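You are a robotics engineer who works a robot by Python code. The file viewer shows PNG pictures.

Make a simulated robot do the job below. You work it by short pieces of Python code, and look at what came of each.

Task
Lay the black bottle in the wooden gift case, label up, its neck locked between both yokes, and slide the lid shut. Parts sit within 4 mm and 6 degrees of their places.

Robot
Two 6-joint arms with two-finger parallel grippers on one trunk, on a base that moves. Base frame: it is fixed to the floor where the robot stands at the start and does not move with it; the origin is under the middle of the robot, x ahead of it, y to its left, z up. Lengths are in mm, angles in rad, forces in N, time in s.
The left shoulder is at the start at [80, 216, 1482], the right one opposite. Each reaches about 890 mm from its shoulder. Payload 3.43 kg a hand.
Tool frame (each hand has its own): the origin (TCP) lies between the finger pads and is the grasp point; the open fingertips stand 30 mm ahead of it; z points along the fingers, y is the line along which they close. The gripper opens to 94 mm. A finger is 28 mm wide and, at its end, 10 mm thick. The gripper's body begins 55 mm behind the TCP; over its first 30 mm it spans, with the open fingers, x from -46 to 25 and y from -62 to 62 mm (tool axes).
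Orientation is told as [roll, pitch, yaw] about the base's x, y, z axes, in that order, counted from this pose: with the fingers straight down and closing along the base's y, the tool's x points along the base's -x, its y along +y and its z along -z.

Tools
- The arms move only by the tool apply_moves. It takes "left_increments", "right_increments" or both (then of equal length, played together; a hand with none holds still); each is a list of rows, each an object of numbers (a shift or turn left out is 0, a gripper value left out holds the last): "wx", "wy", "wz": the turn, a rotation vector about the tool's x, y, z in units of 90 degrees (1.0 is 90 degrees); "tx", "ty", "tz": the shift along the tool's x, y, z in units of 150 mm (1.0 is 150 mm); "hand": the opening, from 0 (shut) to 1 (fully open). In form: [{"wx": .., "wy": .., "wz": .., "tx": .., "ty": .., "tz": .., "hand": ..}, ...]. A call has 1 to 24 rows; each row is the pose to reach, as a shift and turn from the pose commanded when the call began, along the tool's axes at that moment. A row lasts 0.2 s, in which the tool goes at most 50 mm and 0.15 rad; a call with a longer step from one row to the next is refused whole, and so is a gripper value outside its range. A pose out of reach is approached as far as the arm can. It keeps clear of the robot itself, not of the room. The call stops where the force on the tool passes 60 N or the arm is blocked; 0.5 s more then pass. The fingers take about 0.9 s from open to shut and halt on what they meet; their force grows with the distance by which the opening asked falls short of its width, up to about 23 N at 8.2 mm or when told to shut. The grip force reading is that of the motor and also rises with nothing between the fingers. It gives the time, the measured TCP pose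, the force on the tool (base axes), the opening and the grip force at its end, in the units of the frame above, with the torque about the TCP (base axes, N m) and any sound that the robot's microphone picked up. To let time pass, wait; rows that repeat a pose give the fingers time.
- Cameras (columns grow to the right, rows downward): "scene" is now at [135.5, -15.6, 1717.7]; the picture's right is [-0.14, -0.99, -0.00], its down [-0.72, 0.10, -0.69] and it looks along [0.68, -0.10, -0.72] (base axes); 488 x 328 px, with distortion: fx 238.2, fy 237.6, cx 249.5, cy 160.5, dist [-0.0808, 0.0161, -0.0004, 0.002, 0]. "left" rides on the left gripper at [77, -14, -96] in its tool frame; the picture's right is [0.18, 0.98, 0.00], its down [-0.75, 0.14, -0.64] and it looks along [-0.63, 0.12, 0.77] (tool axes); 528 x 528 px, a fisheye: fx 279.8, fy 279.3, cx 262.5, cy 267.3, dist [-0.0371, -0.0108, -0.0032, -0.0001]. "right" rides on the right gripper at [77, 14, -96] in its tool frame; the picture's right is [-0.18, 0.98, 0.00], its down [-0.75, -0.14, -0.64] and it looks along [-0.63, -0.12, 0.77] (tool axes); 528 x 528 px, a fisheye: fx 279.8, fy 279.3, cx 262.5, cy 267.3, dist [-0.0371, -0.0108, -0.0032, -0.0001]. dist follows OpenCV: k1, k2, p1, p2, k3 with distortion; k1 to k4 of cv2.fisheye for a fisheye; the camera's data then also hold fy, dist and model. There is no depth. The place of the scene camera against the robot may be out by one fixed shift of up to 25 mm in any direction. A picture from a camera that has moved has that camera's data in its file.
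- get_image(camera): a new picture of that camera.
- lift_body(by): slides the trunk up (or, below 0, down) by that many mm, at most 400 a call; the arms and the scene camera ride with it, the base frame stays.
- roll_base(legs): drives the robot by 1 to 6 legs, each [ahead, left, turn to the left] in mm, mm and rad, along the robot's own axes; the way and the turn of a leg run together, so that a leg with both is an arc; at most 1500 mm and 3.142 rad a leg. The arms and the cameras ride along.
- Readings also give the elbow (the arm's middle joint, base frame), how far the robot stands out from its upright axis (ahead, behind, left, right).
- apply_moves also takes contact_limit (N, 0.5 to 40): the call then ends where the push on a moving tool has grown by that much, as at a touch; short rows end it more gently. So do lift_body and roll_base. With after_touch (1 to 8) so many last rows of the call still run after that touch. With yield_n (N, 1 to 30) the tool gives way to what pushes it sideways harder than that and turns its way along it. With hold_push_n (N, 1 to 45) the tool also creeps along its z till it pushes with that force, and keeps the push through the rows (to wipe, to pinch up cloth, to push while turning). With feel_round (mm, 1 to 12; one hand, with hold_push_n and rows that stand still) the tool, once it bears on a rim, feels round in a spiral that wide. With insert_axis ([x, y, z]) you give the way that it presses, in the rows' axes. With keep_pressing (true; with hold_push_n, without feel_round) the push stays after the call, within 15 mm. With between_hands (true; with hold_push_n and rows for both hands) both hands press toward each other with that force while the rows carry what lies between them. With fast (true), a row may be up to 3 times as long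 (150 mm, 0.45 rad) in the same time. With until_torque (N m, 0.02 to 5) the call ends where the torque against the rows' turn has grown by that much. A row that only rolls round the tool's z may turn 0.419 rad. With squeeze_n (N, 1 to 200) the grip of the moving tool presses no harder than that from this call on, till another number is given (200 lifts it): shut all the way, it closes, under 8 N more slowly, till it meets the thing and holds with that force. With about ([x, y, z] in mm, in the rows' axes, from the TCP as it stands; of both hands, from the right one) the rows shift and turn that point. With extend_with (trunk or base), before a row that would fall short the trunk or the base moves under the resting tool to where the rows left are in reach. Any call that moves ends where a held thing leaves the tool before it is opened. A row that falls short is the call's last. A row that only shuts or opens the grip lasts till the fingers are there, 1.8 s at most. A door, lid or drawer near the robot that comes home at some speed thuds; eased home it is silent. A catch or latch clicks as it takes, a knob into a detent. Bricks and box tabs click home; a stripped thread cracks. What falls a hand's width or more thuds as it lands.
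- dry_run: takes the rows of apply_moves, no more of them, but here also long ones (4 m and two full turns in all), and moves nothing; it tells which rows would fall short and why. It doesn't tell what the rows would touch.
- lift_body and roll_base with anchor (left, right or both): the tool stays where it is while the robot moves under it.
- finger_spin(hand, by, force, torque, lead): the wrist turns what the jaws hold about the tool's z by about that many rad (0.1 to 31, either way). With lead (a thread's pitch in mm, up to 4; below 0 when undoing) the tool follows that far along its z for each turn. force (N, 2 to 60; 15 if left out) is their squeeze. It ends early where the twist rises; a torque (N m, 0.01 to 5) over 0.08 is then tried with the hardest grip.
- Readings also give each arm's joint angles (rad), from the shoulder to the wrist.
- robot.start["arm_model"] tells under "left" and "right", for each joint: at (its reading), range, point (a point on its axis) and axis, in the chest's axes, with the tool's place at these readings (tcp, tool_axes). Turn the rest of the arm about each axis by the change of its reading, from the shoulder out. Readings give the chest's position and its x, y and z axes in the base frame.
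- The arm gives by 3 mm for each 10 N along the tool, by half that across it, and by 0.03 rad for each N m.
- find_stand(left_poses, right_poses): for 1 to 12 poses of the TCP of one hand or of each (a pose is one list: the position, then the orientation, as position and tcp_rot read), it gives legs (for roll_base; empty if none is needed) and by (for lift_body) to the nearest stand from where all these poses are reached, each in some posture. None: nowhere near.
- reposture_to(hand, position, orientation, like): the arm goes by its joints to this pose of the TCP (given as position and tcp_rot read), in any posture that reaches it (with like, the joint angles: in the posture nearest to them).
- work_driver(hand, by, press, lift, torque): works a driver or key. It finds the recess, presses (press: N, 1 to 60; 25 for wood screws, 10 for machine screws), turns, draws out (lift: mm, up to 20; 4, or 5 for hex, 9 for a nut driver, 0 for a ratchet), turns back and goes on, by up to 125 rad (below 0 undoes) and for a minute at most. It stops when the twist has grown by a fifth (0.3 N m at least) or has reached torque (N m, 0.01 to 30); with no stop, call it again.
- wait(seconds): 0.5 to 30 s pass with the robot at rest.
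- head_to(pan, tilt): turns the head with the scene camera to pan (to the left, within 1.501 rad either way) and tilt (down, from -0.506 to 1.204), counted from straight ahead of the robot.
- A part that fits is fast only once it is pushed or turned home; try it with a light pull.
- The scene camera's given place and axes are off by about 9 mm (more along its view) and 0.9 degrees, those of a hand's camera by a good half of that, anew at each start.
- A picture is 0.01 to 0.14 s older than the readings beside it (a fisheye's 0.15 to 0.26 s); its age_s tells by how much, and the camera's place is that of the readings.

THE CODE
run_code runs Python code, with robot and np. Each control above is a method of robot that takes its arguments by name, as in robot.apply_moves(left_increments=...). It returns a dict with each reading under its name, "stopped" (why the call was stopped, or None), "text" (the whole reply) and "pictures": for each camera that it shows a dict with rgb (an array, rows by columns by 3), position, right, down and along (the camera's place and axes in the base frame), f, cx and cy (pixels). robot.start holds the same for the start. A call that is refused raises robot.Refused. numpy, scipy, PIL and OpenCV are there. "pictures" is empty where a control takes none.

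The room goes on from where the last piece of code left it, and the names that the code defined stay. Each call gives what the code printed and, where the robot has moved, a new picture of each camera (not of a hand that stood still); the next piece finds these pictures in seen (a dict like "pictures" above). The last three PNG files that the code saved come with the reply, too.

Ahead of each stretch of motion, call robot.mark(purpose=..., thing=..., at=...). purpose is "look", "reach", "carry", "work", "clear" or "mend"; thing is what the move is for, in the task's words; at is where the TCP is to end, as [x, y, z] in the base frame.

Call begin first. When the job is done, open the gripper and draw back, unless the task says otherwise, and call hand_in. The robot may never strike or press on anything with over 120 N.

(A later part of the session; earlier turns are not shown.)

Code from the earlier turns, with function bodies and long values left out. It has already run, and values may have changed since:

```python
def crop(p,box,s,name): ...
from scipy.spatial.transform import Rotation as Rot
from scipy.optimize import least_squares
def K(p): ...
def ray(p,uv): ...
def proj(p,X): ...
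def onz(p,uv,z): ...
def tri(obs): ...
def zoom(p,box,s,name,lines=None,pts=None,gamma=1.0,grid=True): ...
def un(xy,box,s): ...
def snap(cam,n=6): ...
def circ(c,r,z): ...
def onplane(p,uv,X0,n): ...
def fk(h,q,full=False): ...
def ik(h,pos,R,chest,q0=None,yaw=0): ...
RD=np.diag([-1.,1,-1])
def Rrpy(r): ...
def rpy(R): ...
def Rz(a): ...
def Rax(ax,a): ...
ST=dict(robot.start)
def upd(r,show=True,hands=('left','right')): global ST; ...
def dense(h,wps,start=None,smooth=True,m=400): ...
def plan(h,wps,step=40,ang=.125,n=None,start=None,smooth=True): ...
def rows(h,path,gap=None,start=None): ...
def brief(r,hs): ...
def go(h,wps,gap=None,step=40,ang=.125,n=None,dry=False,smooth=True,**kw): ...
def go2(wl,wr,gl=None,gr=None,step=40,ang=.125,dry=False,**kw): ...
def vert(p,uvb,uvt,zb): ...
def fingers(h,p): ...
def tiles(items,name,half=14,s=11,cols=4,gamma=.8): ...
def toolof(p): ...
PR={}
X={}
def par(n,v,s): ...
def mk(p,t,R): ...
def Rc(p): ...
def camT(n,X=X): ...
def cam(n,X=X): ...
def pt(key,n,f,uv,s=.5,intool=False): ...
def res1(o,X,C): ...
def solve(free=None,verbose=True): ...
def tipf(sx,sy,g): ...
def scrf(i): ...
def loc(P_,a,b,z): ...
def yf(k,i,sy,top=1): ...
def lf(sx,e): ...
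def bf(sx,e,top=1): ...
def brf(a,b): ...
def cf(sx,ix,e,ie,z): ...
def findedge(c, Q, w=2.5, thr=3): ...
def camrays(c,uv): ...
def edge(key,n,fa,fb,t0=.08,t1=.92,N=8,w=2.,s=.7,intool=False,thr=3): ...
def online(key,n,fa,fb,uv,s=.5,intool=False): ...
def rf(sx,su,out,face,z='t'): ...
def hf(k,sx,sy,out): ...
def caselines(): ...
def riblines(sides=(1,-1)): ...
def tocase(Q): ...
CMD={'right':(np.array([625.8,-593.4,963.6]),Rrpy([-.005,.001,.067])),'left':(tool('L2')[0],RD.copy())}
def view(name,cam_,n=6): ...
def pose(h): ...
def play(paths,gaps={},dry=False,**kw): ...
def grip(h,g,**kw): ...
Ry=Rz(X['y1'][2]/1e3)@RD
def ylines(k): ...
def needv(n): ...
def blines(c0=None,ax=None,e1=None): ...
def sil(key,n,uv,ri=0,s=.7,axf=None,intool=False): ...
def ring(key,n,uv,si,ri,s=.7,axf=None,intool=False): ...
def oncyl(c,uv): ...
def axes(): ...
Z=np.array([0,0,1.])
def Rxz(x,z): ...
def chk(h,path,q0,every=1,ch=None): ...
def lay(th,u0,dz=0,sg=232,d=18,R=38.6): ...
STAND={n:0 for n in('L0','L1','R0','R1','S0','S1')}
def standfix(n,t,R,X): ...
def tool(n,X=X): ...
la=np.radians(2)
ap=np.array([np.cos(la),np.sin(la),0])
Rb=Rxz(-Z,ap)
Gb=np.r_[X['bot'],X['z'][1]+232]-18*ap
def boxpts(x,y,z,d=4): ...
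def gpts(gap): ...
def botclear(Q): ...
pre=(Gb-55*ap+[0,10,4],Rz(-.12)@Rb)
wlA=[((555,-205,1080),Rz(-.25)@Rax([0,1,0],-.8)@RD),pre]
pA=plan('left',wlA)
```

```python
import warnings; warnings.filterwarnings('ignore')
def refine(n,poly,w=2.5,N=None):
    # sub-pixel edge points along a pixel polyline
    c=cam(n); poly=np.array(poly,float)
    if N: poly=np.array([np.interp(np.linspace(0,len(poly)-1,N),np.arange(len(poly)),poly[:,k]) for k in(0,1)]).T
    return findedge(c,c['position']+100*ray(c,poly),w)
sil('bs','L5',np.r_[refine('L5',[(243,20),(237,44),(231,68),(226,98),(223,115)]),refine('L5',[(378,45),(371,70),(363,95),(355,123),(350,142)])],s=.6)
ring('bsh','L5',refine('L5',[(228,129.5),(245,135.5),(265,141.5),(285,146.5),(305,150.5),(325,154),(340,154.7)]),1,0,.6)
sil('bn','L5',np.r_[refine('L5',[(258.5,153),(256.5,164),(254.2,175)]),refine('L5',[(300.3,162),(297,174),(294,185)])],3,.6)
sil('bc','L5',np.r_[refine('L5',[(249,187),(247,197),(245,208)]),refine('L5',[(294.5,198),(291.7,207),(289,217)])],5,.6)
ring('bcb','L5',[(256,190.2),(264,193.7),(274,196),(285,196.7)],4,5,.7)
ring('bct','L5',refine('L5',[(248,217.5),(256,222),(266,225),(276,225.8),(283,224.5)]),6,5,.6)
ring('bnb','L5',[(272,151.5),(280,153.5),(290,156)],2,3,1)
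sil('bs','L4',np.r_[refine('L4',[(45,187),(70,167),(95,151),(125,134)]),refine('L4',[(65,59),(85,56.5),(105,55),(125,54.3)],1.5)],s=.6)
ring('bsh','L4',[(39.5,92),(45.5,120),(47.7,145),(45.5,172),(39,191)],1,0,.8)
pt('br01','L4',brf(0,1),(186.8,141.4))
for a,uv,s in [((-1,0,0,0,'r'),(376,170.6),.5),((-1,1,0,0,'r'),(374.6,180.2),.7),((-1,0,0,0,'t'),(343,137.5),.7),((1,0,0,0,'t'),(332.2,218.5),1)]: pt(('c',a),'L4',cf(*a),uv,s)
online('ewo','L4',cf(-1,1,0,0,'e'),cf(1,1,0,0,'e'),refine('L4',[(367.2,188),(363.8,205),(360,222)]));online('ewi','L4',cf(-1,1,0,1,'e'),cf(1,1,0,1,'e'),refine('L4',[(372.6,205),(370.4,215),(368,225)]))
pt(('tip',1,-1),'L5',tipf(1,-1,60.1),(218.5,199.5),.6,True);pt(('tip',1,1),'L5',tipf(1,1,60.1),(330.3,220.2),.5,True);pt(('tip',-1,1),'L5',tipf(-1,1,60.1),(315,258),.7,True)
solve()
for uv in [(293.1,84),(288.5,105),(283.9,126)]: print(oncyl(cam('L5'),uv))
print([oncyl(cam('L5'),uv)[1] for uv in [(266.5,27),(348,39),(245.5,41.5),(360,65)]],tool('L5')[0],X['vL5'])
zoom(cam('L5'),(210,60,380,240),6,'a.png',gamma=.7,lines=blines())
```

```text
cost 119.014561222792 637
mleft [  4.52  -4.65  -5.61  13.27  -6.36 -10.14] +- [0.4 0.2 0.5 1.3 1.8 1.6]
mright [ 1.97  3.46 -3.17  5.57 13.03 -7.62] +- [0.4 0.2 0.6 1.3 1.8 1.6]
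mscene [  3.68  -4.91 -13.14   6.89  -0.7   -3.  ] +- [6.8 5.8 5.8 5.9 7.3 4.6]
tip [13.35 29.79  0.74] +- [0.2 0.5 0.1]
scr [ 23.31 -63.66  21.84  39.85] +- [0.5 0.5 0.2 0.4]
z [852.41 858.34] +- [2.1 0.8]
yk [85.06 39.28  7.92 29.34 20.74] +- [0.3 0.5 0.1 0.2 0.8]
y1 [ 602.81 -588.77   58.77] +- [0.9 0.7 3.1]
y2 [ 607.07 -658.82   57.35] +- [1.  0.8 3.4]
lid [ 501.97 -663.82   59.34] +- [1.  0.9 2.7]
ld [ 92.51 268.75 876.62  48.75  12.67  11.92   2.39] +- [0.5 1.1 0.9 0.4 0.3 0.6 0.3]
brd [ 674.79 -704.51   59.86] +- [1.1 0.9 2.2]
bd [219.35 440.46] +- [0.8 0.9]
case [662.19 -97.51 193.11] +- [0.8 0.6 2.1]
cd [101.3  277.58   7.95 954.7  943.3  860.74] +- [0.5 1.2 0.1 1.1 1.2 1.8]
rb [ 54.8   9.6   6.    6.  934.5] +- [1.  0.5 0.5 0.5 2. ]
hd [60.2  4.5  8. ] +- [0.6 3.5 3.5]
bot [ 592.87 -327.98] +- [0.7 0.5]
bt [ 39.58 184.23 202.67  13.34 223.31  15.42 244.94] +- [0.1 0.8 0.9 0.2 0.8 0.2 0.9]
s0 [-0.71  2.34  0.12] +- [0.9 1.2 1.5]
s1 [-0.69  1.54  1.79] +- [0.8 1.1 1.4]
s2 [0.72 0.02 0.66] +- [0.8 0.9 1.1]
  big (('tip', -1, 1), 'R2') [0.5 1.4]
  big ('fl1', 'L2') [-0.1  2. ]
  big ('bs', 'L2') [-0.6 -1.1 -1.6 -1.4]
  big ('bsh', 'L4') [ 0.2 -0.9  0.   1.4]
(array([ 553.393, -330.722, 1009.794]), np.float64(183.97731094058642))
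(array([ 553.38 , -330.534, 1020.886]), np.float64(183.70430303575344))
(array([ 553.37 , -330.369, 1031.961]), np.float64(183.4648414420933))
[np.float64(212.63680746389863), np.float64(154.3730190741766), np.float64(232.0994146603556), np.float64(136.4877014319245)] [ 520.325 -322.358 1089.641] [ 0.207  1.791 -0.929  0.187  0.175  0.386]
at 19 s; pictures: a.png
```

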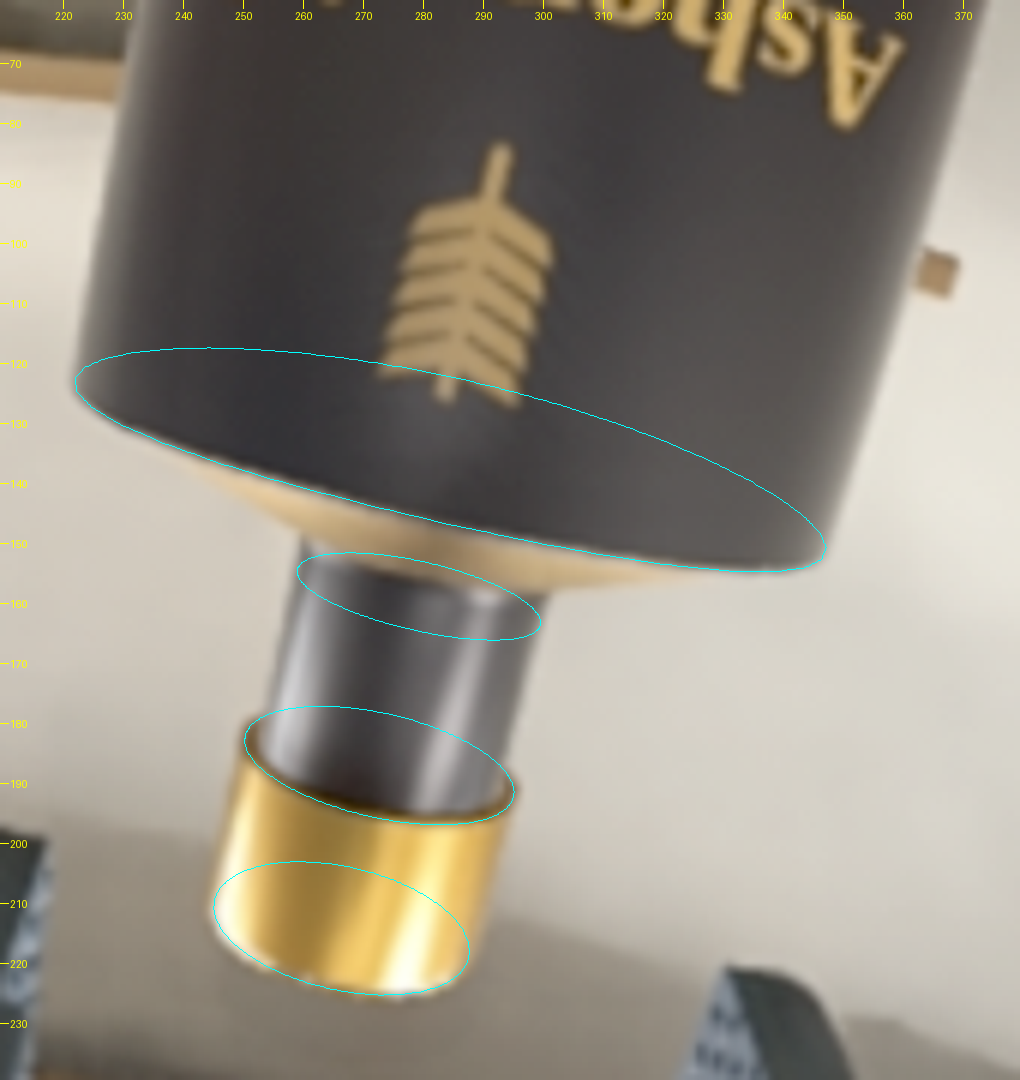

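```python
PR['tip']=(np.array([13,30,.3]),np.array([2,1.,.6]))
la=np.radians(3.7); ap=np.array([np.cos(la),np.sin(la),0]); Rb=Rxz(-Z,ap); Gb=np.r_[X['bot'],X['z'][1]+235.5]-18*ap
CMD['left']=(CMD['left'][0]+[.3,-1.2,-2.3],CMD['left'][1])
robot.mark(purpose='reach',thing='black bottle',at=Gb.round().tolist())
r=go('left',[(Gb-25*ap+[0,1,0],Rz(-.03)@Rb),(Gb,Rb)],gap=48,step=20)
L6=view('L6','left')
zoom(cam('L6'),(150,0,400,320),4,'a.png',gamma=.7,lines=blines())
```

```text
t 20.4 stopped: None
left position=[575.9, -330.8, 1095.4] tcp_rot=[2.446, -1.568, -2.377] force=[-0.2, -0.8, -0.1] torque=[-0.03, 0.03, -0.02] finger_gap=48.1 grip_force=0.0 joint angles=[-0.935, 0.344, 0.0, 1.538, -1.381, -1.028, 1.206]
  >> left joints allow a turn about the tool's z of: [4.189, -1.745]
L6 tool [ 575.2 -330.8 1094.7] [ 2.525 -1.567 -2.458] cmd [ 574.9 -329.1 1093.8] [ 0.065 -1.571  0.   ]
at 20 s; pictures: scene, left, a.png
```

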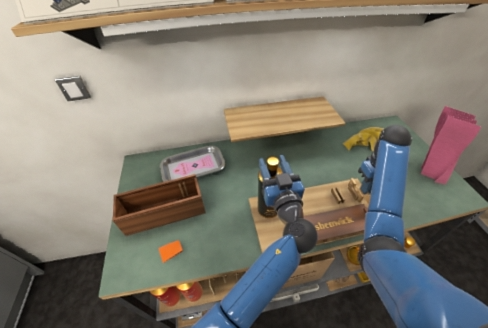

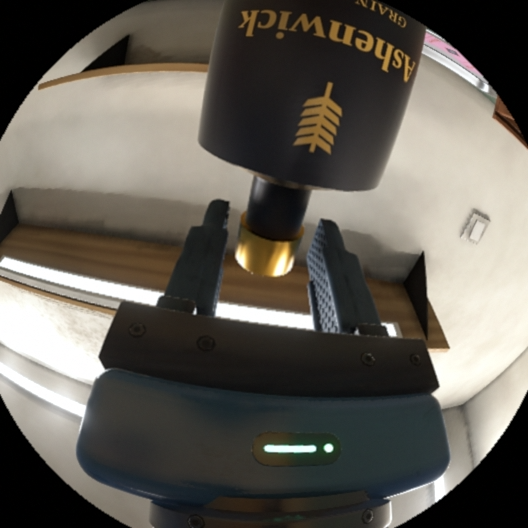

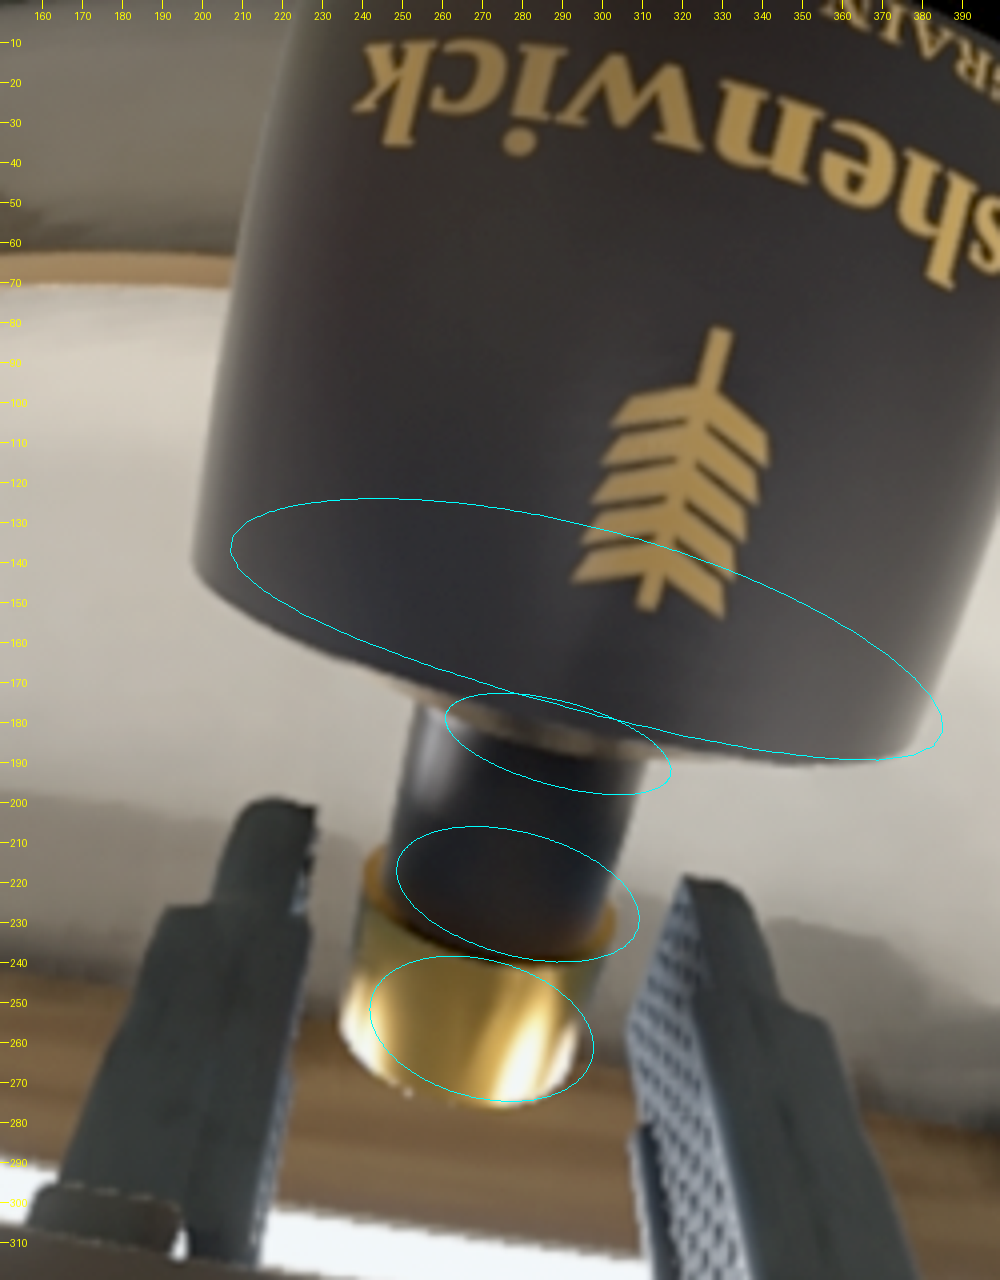

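```python
def bax(b):  # in tool frame: b=(x of cap top, y, z, tilt about y, tilt about z)
    ax=Rot.from_rotvec([0,b[3],b[4]]).apply([-1,0,0]); top=np.array(b[:3]); return top-X['bt'][6]*ax,ax
def bcurves(c,c0,ax,smin=125):
    B=X['bt']; w=c['position']-c0; w=w-ax*(w@ax); D=np.linalg.norm(w); e1=w/D; e2=np.cross(ax,e1); L=[]
    for r,s0,s1,N in[(B[0],smin,B[1]-5,8),(B[3],B[2]+3,B[4]-6,3),(B[5],B[4]+3,B[6]-3,3)]:
        a=np.arccos(r/D)
        for sg in(1,-1): L.append(c0+r*(np.cos(a)*e1+sg*np.sin(a)*e2)+np.linspace(s0,s1,N)[:,None]*ax)
    for r,s,a0,a1,N in[(B[0],B[1],.3,1,5),(B[0],B[1],-1,-.3,5),(B[5],B[6],-1.1,1.1,6)]:
        t=np.linspace(a0,a1,N)[:,None]; L.append(c0+s*ax+r*(np.cos(t)*e1+np.sin(t)*e2))
    return L
def fitcurves(c,curves,x0,sig,ws=(8,4,2.5,2),thr=2):
    x=np.array(x0,float); x0=x.copy()
    for w in ws:
        E=[findedge(c,Q,w,thr) for Q in curves(x)]
        def f(x):
            out=[]
            for Q,e in zip(curves(x),E):
                if len(e)==0: continue
                uv=proj(c,Q); a=uv[:-1]; d=uv[1:]-a
                i=np.argmin(np.linalg.norm(e[:,None]-(a+d/2),axis=2),1)
                out.append(np.cross(d[i],e-a[i])/np.linalg.norm(d[i],axis=1))
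            return np.r_[np.concatenate(out)/.5,(x-x0)/sig]
        s=least_squares(f,x,loss='soft_l1',x_scale=sig); x=s.x
    print('fit',x.round(3),'rms px %.2f'%(.5*np.sqrt(np.mean(s.fun[:-len(x)]**2))),len(s.fun),'sd',np.sqrt(np.diag(np.linalg.inv(s.jac.T@s.jac))).round(3))
    return x
def bottle_in_hand(n,x0,name='a.png',ws=(8,4,2.5,2)):
    c=camT(n); x=fitcurves(c,lambda b:bcurves(c,*bax(b),smin=135),x0,np.array([5,5,5,.1,.1]),ws)
    zoom(c,(170,0,440,300),4,name,gamma=.7,lines=bcurves(c,*bax(x))); return x
def labelang(n,b,uv):
    c=camT(n); c0,ax=bax(b); d=ray(c,uv); o=c['position']-c0; o=o-ax*(o@ax); dd=d-ax*(d@ax)
    a=dd@dd; bb=o@dd; t=(-bb-np.sqrt(bb*bb-a*(o@o-X['bt'][0]**2)))/a; q=o+t*dd; return np.degrees(np.arctan2(q[1],-q[2]))
b6=bottle_in_hand('L6',[-9.5,-1,18,0,0])
print(labelang('L6',b6,(330,82)),labelang('L6',b6,(311,151)))
```

```text
fit [-9.311 -1.764 16.645  0.006 -0.003] rms px 0.57 49 sd [0.137 0.129 0.254 0.003 0.002]
0.14810297624749538 0.16828596625707215
at 20 s; pictures: a.png
```

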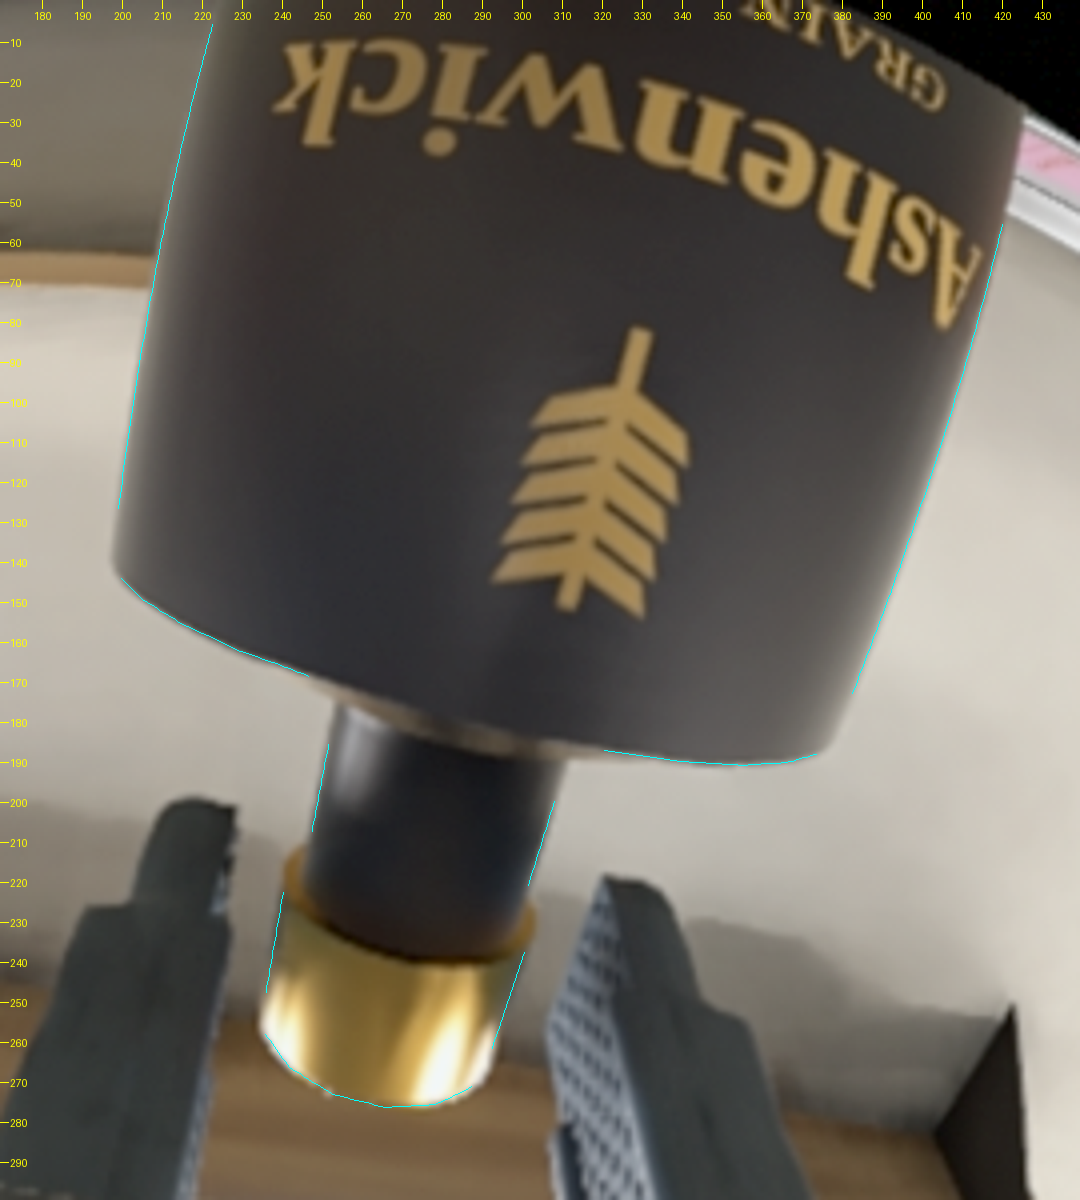

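```python
Gb2=Gb+Rb@[0,-1.7,0]
r=play({'left':[(Gb2,Rb)]*3},{'left':0})
robot.mark(purpose='carry',thing='black bottle',at=(Gb2+[0,0,40]).round().tolist())
pth=plan('left',[(Gb2+[0,0,40],Rb)],step=15)
r=play({'left':pth+pth[-1:]*2})
L7=view('L7','left')
b7=bottle_in_hand('L7',b6)
```

```text
t 21.9 stopped: None
left position=[574.8, -334.4, 1095.0] tcp_rot=[2.154, -1.564, -2.088] force=[0.7, 1.1, -0.6] torque=[0.1, -0.04, 0.03] finger_gap=31.7 grip_force=23.1 joint angles=[-0.941, 0.351, 0.0, 1.527, -1.386, -1.033, 1.21]
  >> left joints allow a turn about the tool's z of: [4.189, -1.745]
t 23.3 stopped: None
left position=[574.8, -334.1, 1135.5] tcp_rot=[1.242, -1.567, -1.175] force=[-0.6, 0.4, -5.9] torque=[-0.05, 0.07, -0.04] finger_gap=31.7 grip_force=22.8 joint angles=[-0.941, 0.379, 0.0, 1.618, -1.314, -1.059, 1.075]
  >> left joints allow a turn about the tool's z of: [4.014, -1.92]
L7 tool [ 575.1 -334.  1135.6] [ 1.648 -1.567 -1.582] cmd [ 575.  -330.8 1133.8] [ 0.065 -1.571  0.   ]
fit [-9.873  0.128 16.855  0.002 -0.003] rms px 0.65 45 sd [0.127 0.15  0.256 0.003 0.002]
at 23 s; pictures: scene, left, a.png
```

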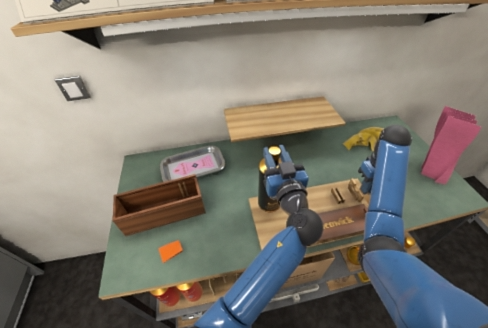

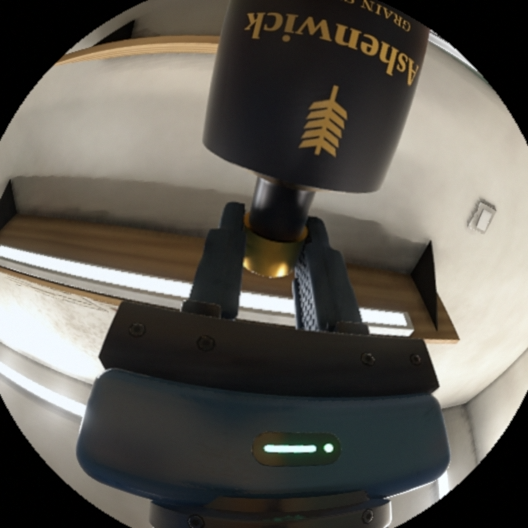

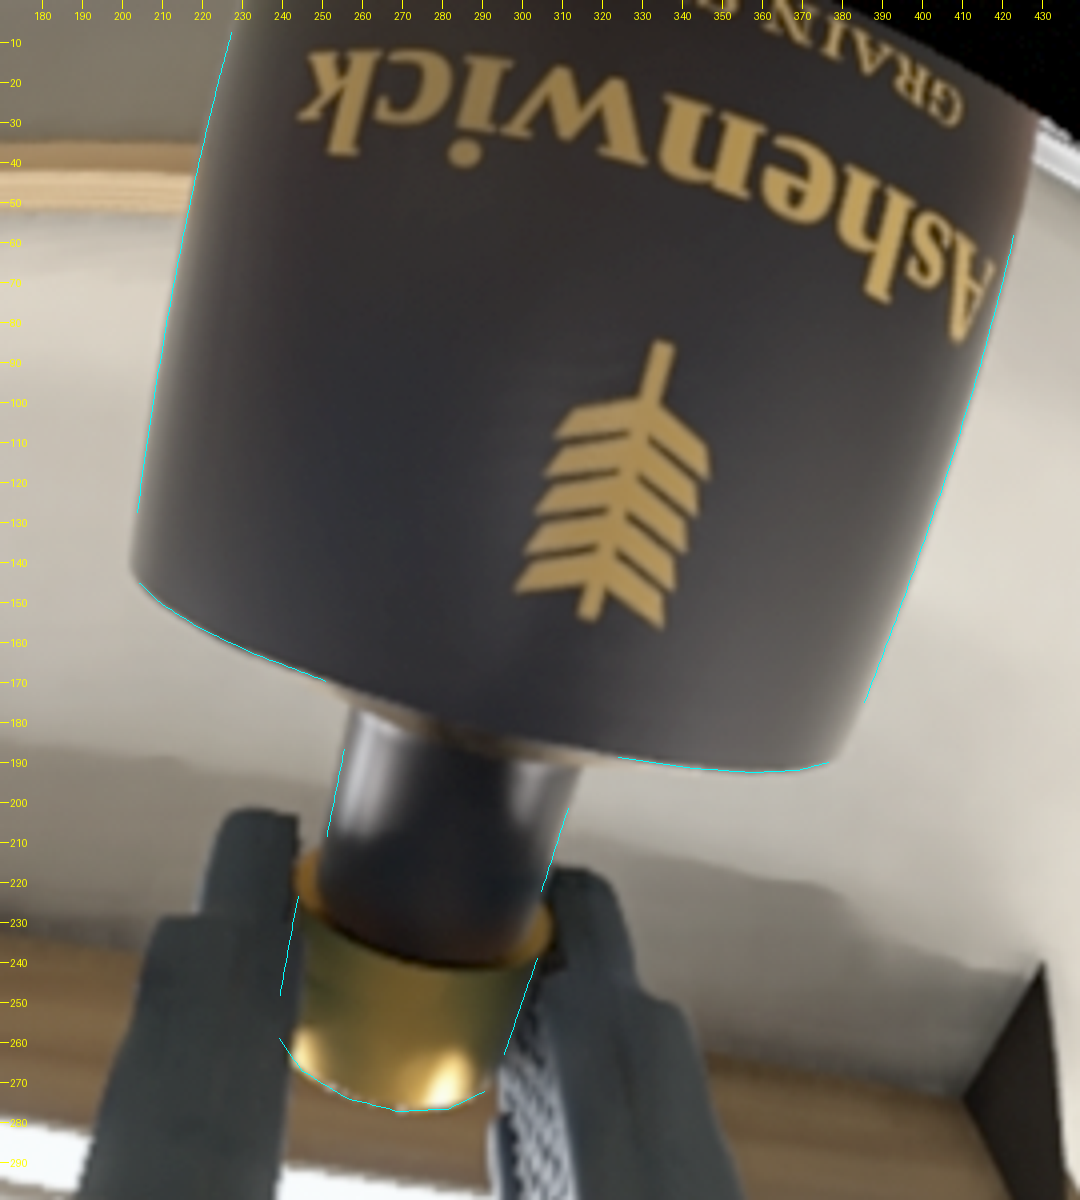

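```python
STAND.update({n:3 for n in('L4','L5','L6','L7','R9')}); par('s3',np.zeros(3),np.array([1.5,1.5,1.5]))
U,Vv=axes(); Rcase=Rz(X['case'][2]/1e3)@RD
def lay(th,u0,dz=0,sg=235.1,d=16.9,R=39.7,dv=0):
    n=-U*np.cos(th)+Z*np.sin(th); m=U*np.sin(th)+Z*np.cos(th)
    c=loc(X['case'],dv,u0,X['cd'][5]+dz)
    return c+sg*n+(R+d)*m,Rxz(-n,-m)
ov=lay(np.pi/2,269.6-80-7,112)
robot.mark(purpose='carry',thing='black bottle',at=ov[0].round().tolist())
c0_=np.array(ST['chest position'])
r=upd(robot.roll_base(legs=[[0,120,0]]))
chest=np.array(ST['chest position'])
L8=view('L8','left');R10=view('R10','right')
CMD['left']=(tool('L8')[0]+[0,1,0],CMD['left'][1]); CMD['right']=(tool('R10')[0]-[0,0,.5],Rrpy([0,0,.055]))
wl=[((600,-175,1200),Rz(-.25)@Rb),((635,-30,1212),Rz(-.85)@Rb),ov]
hov=(loc(X['case'],16.5,54.8,954.7+55+10),Rcase)
wr=[((610,-450,1005),Ry),((660,-230,1030),Rcase),hov]
d=go2(wl,wr,dry=True,step=35,ang=.1)
b8=bottle_in_hand('L8',b7,ws=(3,2))
```

```text
t: 25.1
left_position: [574.6, -214.4, 1135.3]
left_tcp_rot: [1.216, -1.568, -1.151]
left_force: [1.2, 0.1, -6.2]
left_torque: [-0.01, 0.1, -0.02]
left_finger_gap: 31.7
left_grip_force: 23.3
left_joint angles: [-0.941, 0.377, 0.0, 1.618, -1.312, -1.059, 1.075]
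left_elbow: [187.5, 17.3, 1040.3]
right_position: [563.4, -534.8, 965.3]
right_tcp_rot: [-0.001, 0.002, 0.056]
right_force: [-0.2, 0.0, -0.5]
right_torque: [0.02, 0.01, -0.02]
right_finger_gap: 7.4
right_grip_force: 22.4
right_joint angles: [0.504, 0.585, 0.0, 1.388, 0.0, -1.972, -0.559]
right_elbow: [294.2, -390.6, 1081.3]
trunk travel left (down, up): [-694.0, 146.0]
robot x, y, heading: [8.1, -63.9, 0.004]
stands out: [604.0, 360.0, 355.0, 527.0]
chest position: [10.5, -61.9, 1361.7]
chest axes: [[1.0, 0.0019, -0.0008], [-0.0019, 1.0, -0.0003], [0.0008, 0.0003, 1.0]]
head pan, tilt: [-0.145, 0.81]
L8 tool [ 575.  -213.9 1134.9] [ 1.347 -1.568 -1.282] cmd [ 575.  -330.8 1133.8] [ 0.065 -1.571  0.   ]
R10 tool [ 563.2 -535.   965.2] [-0.     0.001  0.056] cmd [ 562.5 -652.   965.9] [-0.002  0.     0.056]
16 rows; right hand would fall short: row 2, 3, 4, 5, 6, 7, 8, 9, 10, 11, 12, 13, 14, 15, 16 (row 2: joint 5 at its end (1 is at the shoulder); short by 8.0 mm and 0.0 rad; no clear posture reaches the last pose from here; it does with the base 0.0 mm ahead and 450.0 to the left; with extend_with the robot looks for a place from which the rows are in reach)
fit [-9.859  0.215 16.901  0.002 -0.004] rms px 0.76 46 sd [0.131 0.158 0.262 0.003 0.002]
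at 25 s; pictures: scene, right, left, a.png
```

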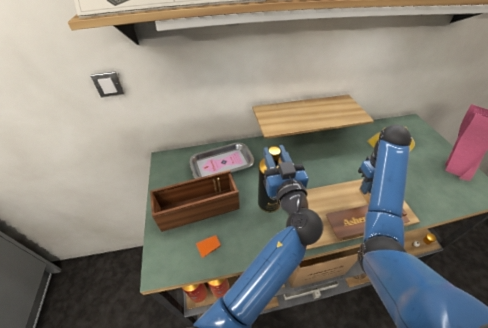

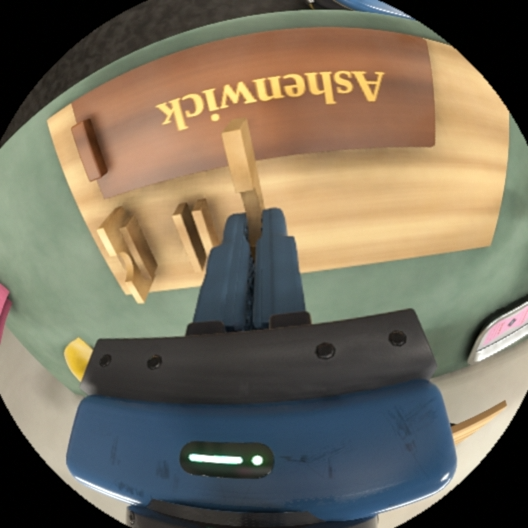

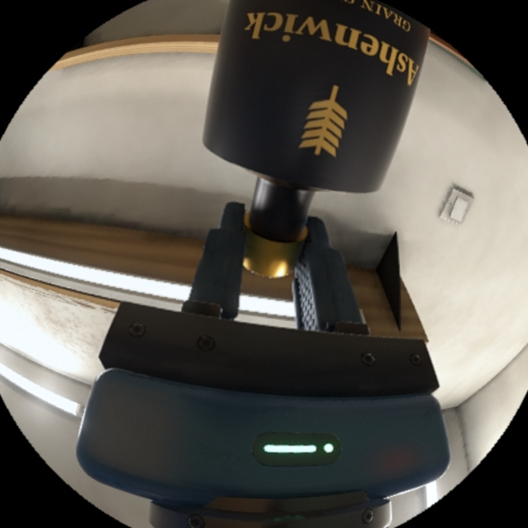

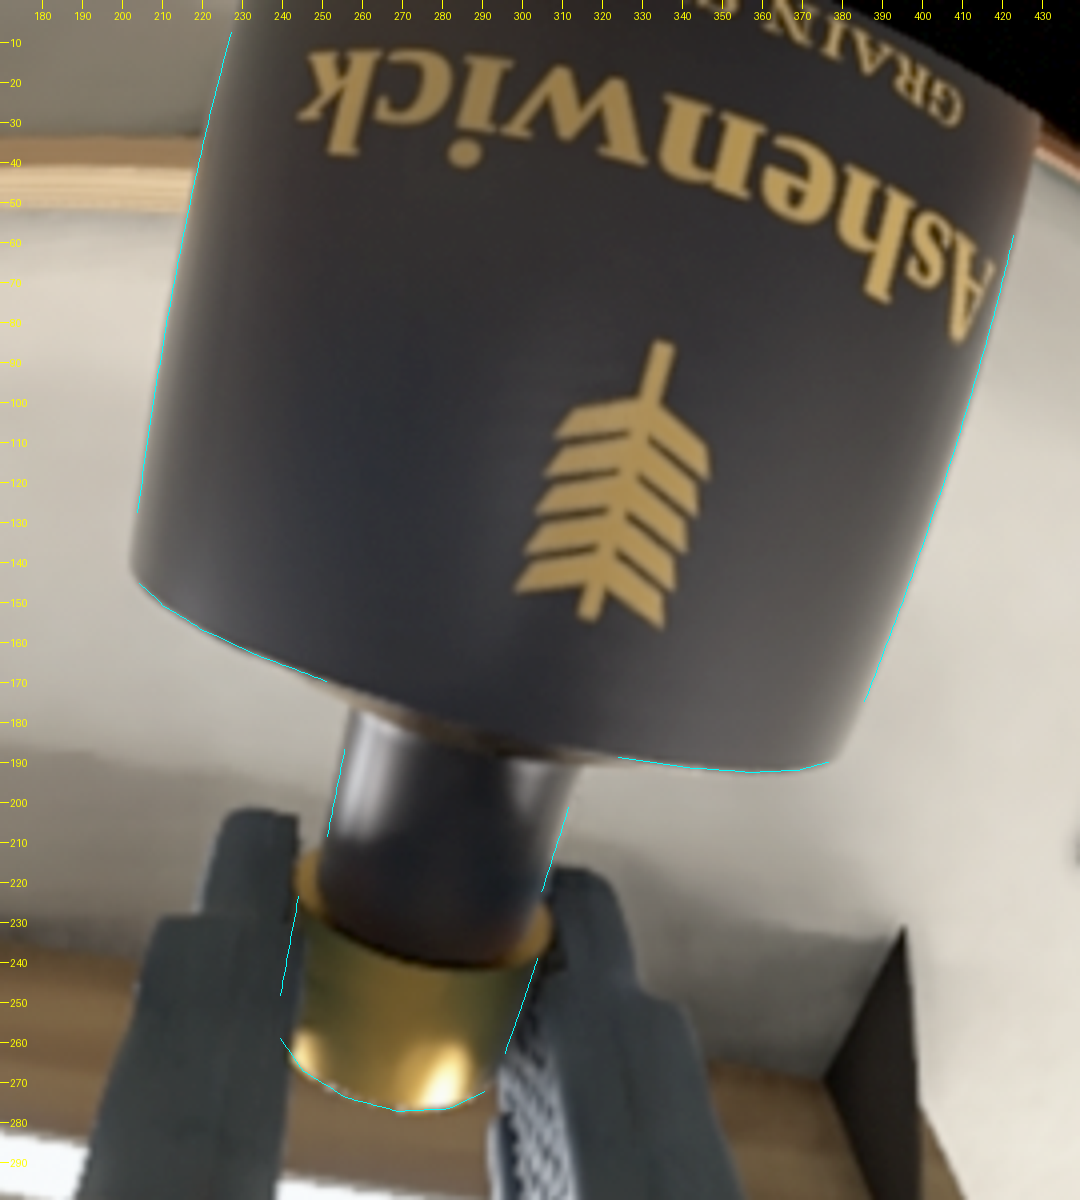

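```python
def lean(a): return Rax([0,1,0],-a)
wr=[((630,-450,985),lean(.15)@Ry),((665,-220,1025),lean(.2)@Rcase),hov]
n=18
pl=plan('left',wl,35,.1,n); pr=plan('right',wr,35,.1,n)
d=play({'left':pl,'right':pr},dry=True)
ql=np.array(ST['left_joint angles']);qr=np.array(ST['right_joint angles'])
def segd(A,B):
    a=np.concatenate([np.linspace(A[i],A[i+1],15) for i in range(len(A)-1)]); b=np.concatenate([np.linspace(B[i],B[i+1],15) for i in range(len(B)-1)])
    return np.linalg.norm(a[:,None]-b,axis=2).min()
for (a,Ra),(b,Rb_) in zip(pl,pr):
    ql,e1=ik('left',a,Ra,chest,ql); qr,e2=ik('right',b,Rb_,chest,qr)
    A=list(fk('left',ql,True)[2][[1,3,5]]+chest)+[a,a+Ra@[235,0,17]]; B=list(fk('right',qr,True)[2][[1,3,5]]+chest)+[b+Rb_@[0,0,55]]
    print(tocase(a+Ra@[235,0,17]).round(),tocase(b+Rb_@[59,0,55]).round(),round(segd(A,B)),ql.round(2),round(qr[5],2))
```

```text
18 rows; every row is in reach
[-86. -95. 913.] [-226. -394.  911.] 191 [-0.91  0.37  0.    1.68 -1.25 -1.02  1.01] -1.96
[-75. -87. 940.] [-198. -378.  915.] 212 [-0.86  0.36  0.    1.78 -1.09 -0.95  0.85] -1.93
[-65. -77. 960.] [-172. -359.  918.] 237 [-0.79  0.34  0.    1.88 -0.9  -0.89  0.68] -1.9
[-56. -64. 967.] [-150. -335.  922.] 262 [-0.72  0.32  0.    1.94 -0.71 -0.82  0.53] -1.88
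[-46. -50. 970.] [-136. -310.  927.] 264 [-0.64  0.29  0.    1.99 -0.48 -0.77  0.36] -1.89
[-37. -33. 972.] [-123. -283.  934.] 257 [-0.55  0.27  0.    2.03 -0.22 -0.74  0.17] -1.9
[-28. -15. 974.] [-112. -256.  941.] 247 [-0.45  0.26  0.    2.05  0.05 -0.74 -0.04] -1.91
[-19.   4. 976.] [-101. -229.  947.] 238 [-0.35  0.26  0.    2.06  0.32 -0.77 -0.23] -1.92
[-12.  25. 976.] [ -91. -201.  952.] 229 [-0.25  0.27  0.    2.05  0.56 -0.83 -0.4 ] -1.92
[ -6.  46. 977.] [ -82. -173.  957.] 220 [-0.15  0.29  0.    2.03  0.78 -0.91 -0.54] -1.93
[ -3.  67. 977.] [ -73. -144.  959.] 211 [-0.06  0.31  0.    1.99  0.96 -1.   -0.66] -1.92
[ -0.  88. 977.] [ -67. -114.  960.] 203 [ 0.02  0.33  0.    1.95  1.12 -1.1  -0.75] -1.92
[  2. 111. 977.] [-62. -84. 962.] 194 [ 0.1   0.37  0.    1.89  1.25 -1.21 -0.82] -1.93
[  3. 134. 976.] [-58. -53. 963.] 187 [ 0.17  0.41  0.    1.83  1.37 -1.32 -0.88] -1.93
[  3. 158. 976.] [-53. -22. 964.] 180 [ 0.23  0.45  0.    1.75  1.47 -1.43 -0.93] -1.93
[  3. 183. 975.] [-49.   9. 965.] 175 [ 0.29  0.5   0.    1.67  1.55 -1.54 -0.97] -1.91
[  1. 209. 974.] [-45.  39. 965.] 170 [ 0.34  0.55  0.    1.58  1.63 -1.66 -1.01] -1.88
[ -0. 222. 973.] [-43.  55. 965.] 168 [ 0.36  0.58  0.    1.53  1.66 -1.72 -1.03] -1.86
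at 25 s; pictures: scene
```

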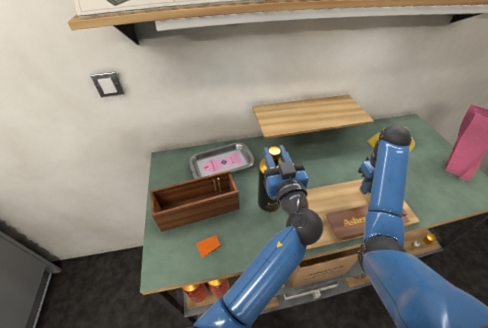

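```python
hov=(loc(X['case'],16.5,54.8,1025),Rcase)
wr=[((630,-450,987),lean(.15)@Ry),((667,-220,1030),lean(.2)@Rcase),hov]
pr=plan('right',wr,35,.1,n)
robot.mark(purpose='carry',thing='lower yoke and black bottle',at=hov[0].round().tolist())
r=play({'left':pl,'right':pr})
R11=view('R11','right');L9=view('L9','left');S4=view('S4','scene')
zoom(cam('R11'),(140,60,420,300),5,'a.png',gamma=.8,lines=caselines()+riblines())
zoom(cam('R11'),(340,60,528,300),5,'b.png',gamma=.7,lines=caselines())
```

```text
t 29.7 stopped: None
left position=[616.7, 137.2, 1210.2] tcp_rot=[1.013, -1.569, -2.389] force=[-0.9, 0.2, -5.8] torque=[0.08, 0.01, 0.0] finger_gap=31.7 grip_force=22.5 joint angles=[0.36, 0.578, 0.0, 1.538, 1.658, -1.716, -1.023]
right position=[666.9, -42.2, 1026.4] tcp_rot=[0.003, -0.003, 0.199] force=[-0.7, 0.2, -0.5] torque=[-0.02, -0.01, 0.0] finger_gap=7.4 grip_force=23.0 joint angles=[-0.387, 0.902, 0.0, 0.991, 0.002, -1.888, 0.19]
  >> left joints allow a turn about the tool's z of: [1.92, -4.014]
  >> right joints allow a turn about the tool's z of: [2.793, -3.142]
R11 tool [ 666.8  -41.9 1026.8] [ 0.002 -0.003  0.199] cmd [ 667.9  -40.6 1025. ] [0.    0.    0.193]
L9 tool [ 616.   137.3 1209.9] [ 1.227 -1.569 -2.604] cmd [ 616.3  137.2 1207.8] [-1.378 -1.571  0.   ]
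at 30 s; pictures: scene, right, left, a.png, b.png
```

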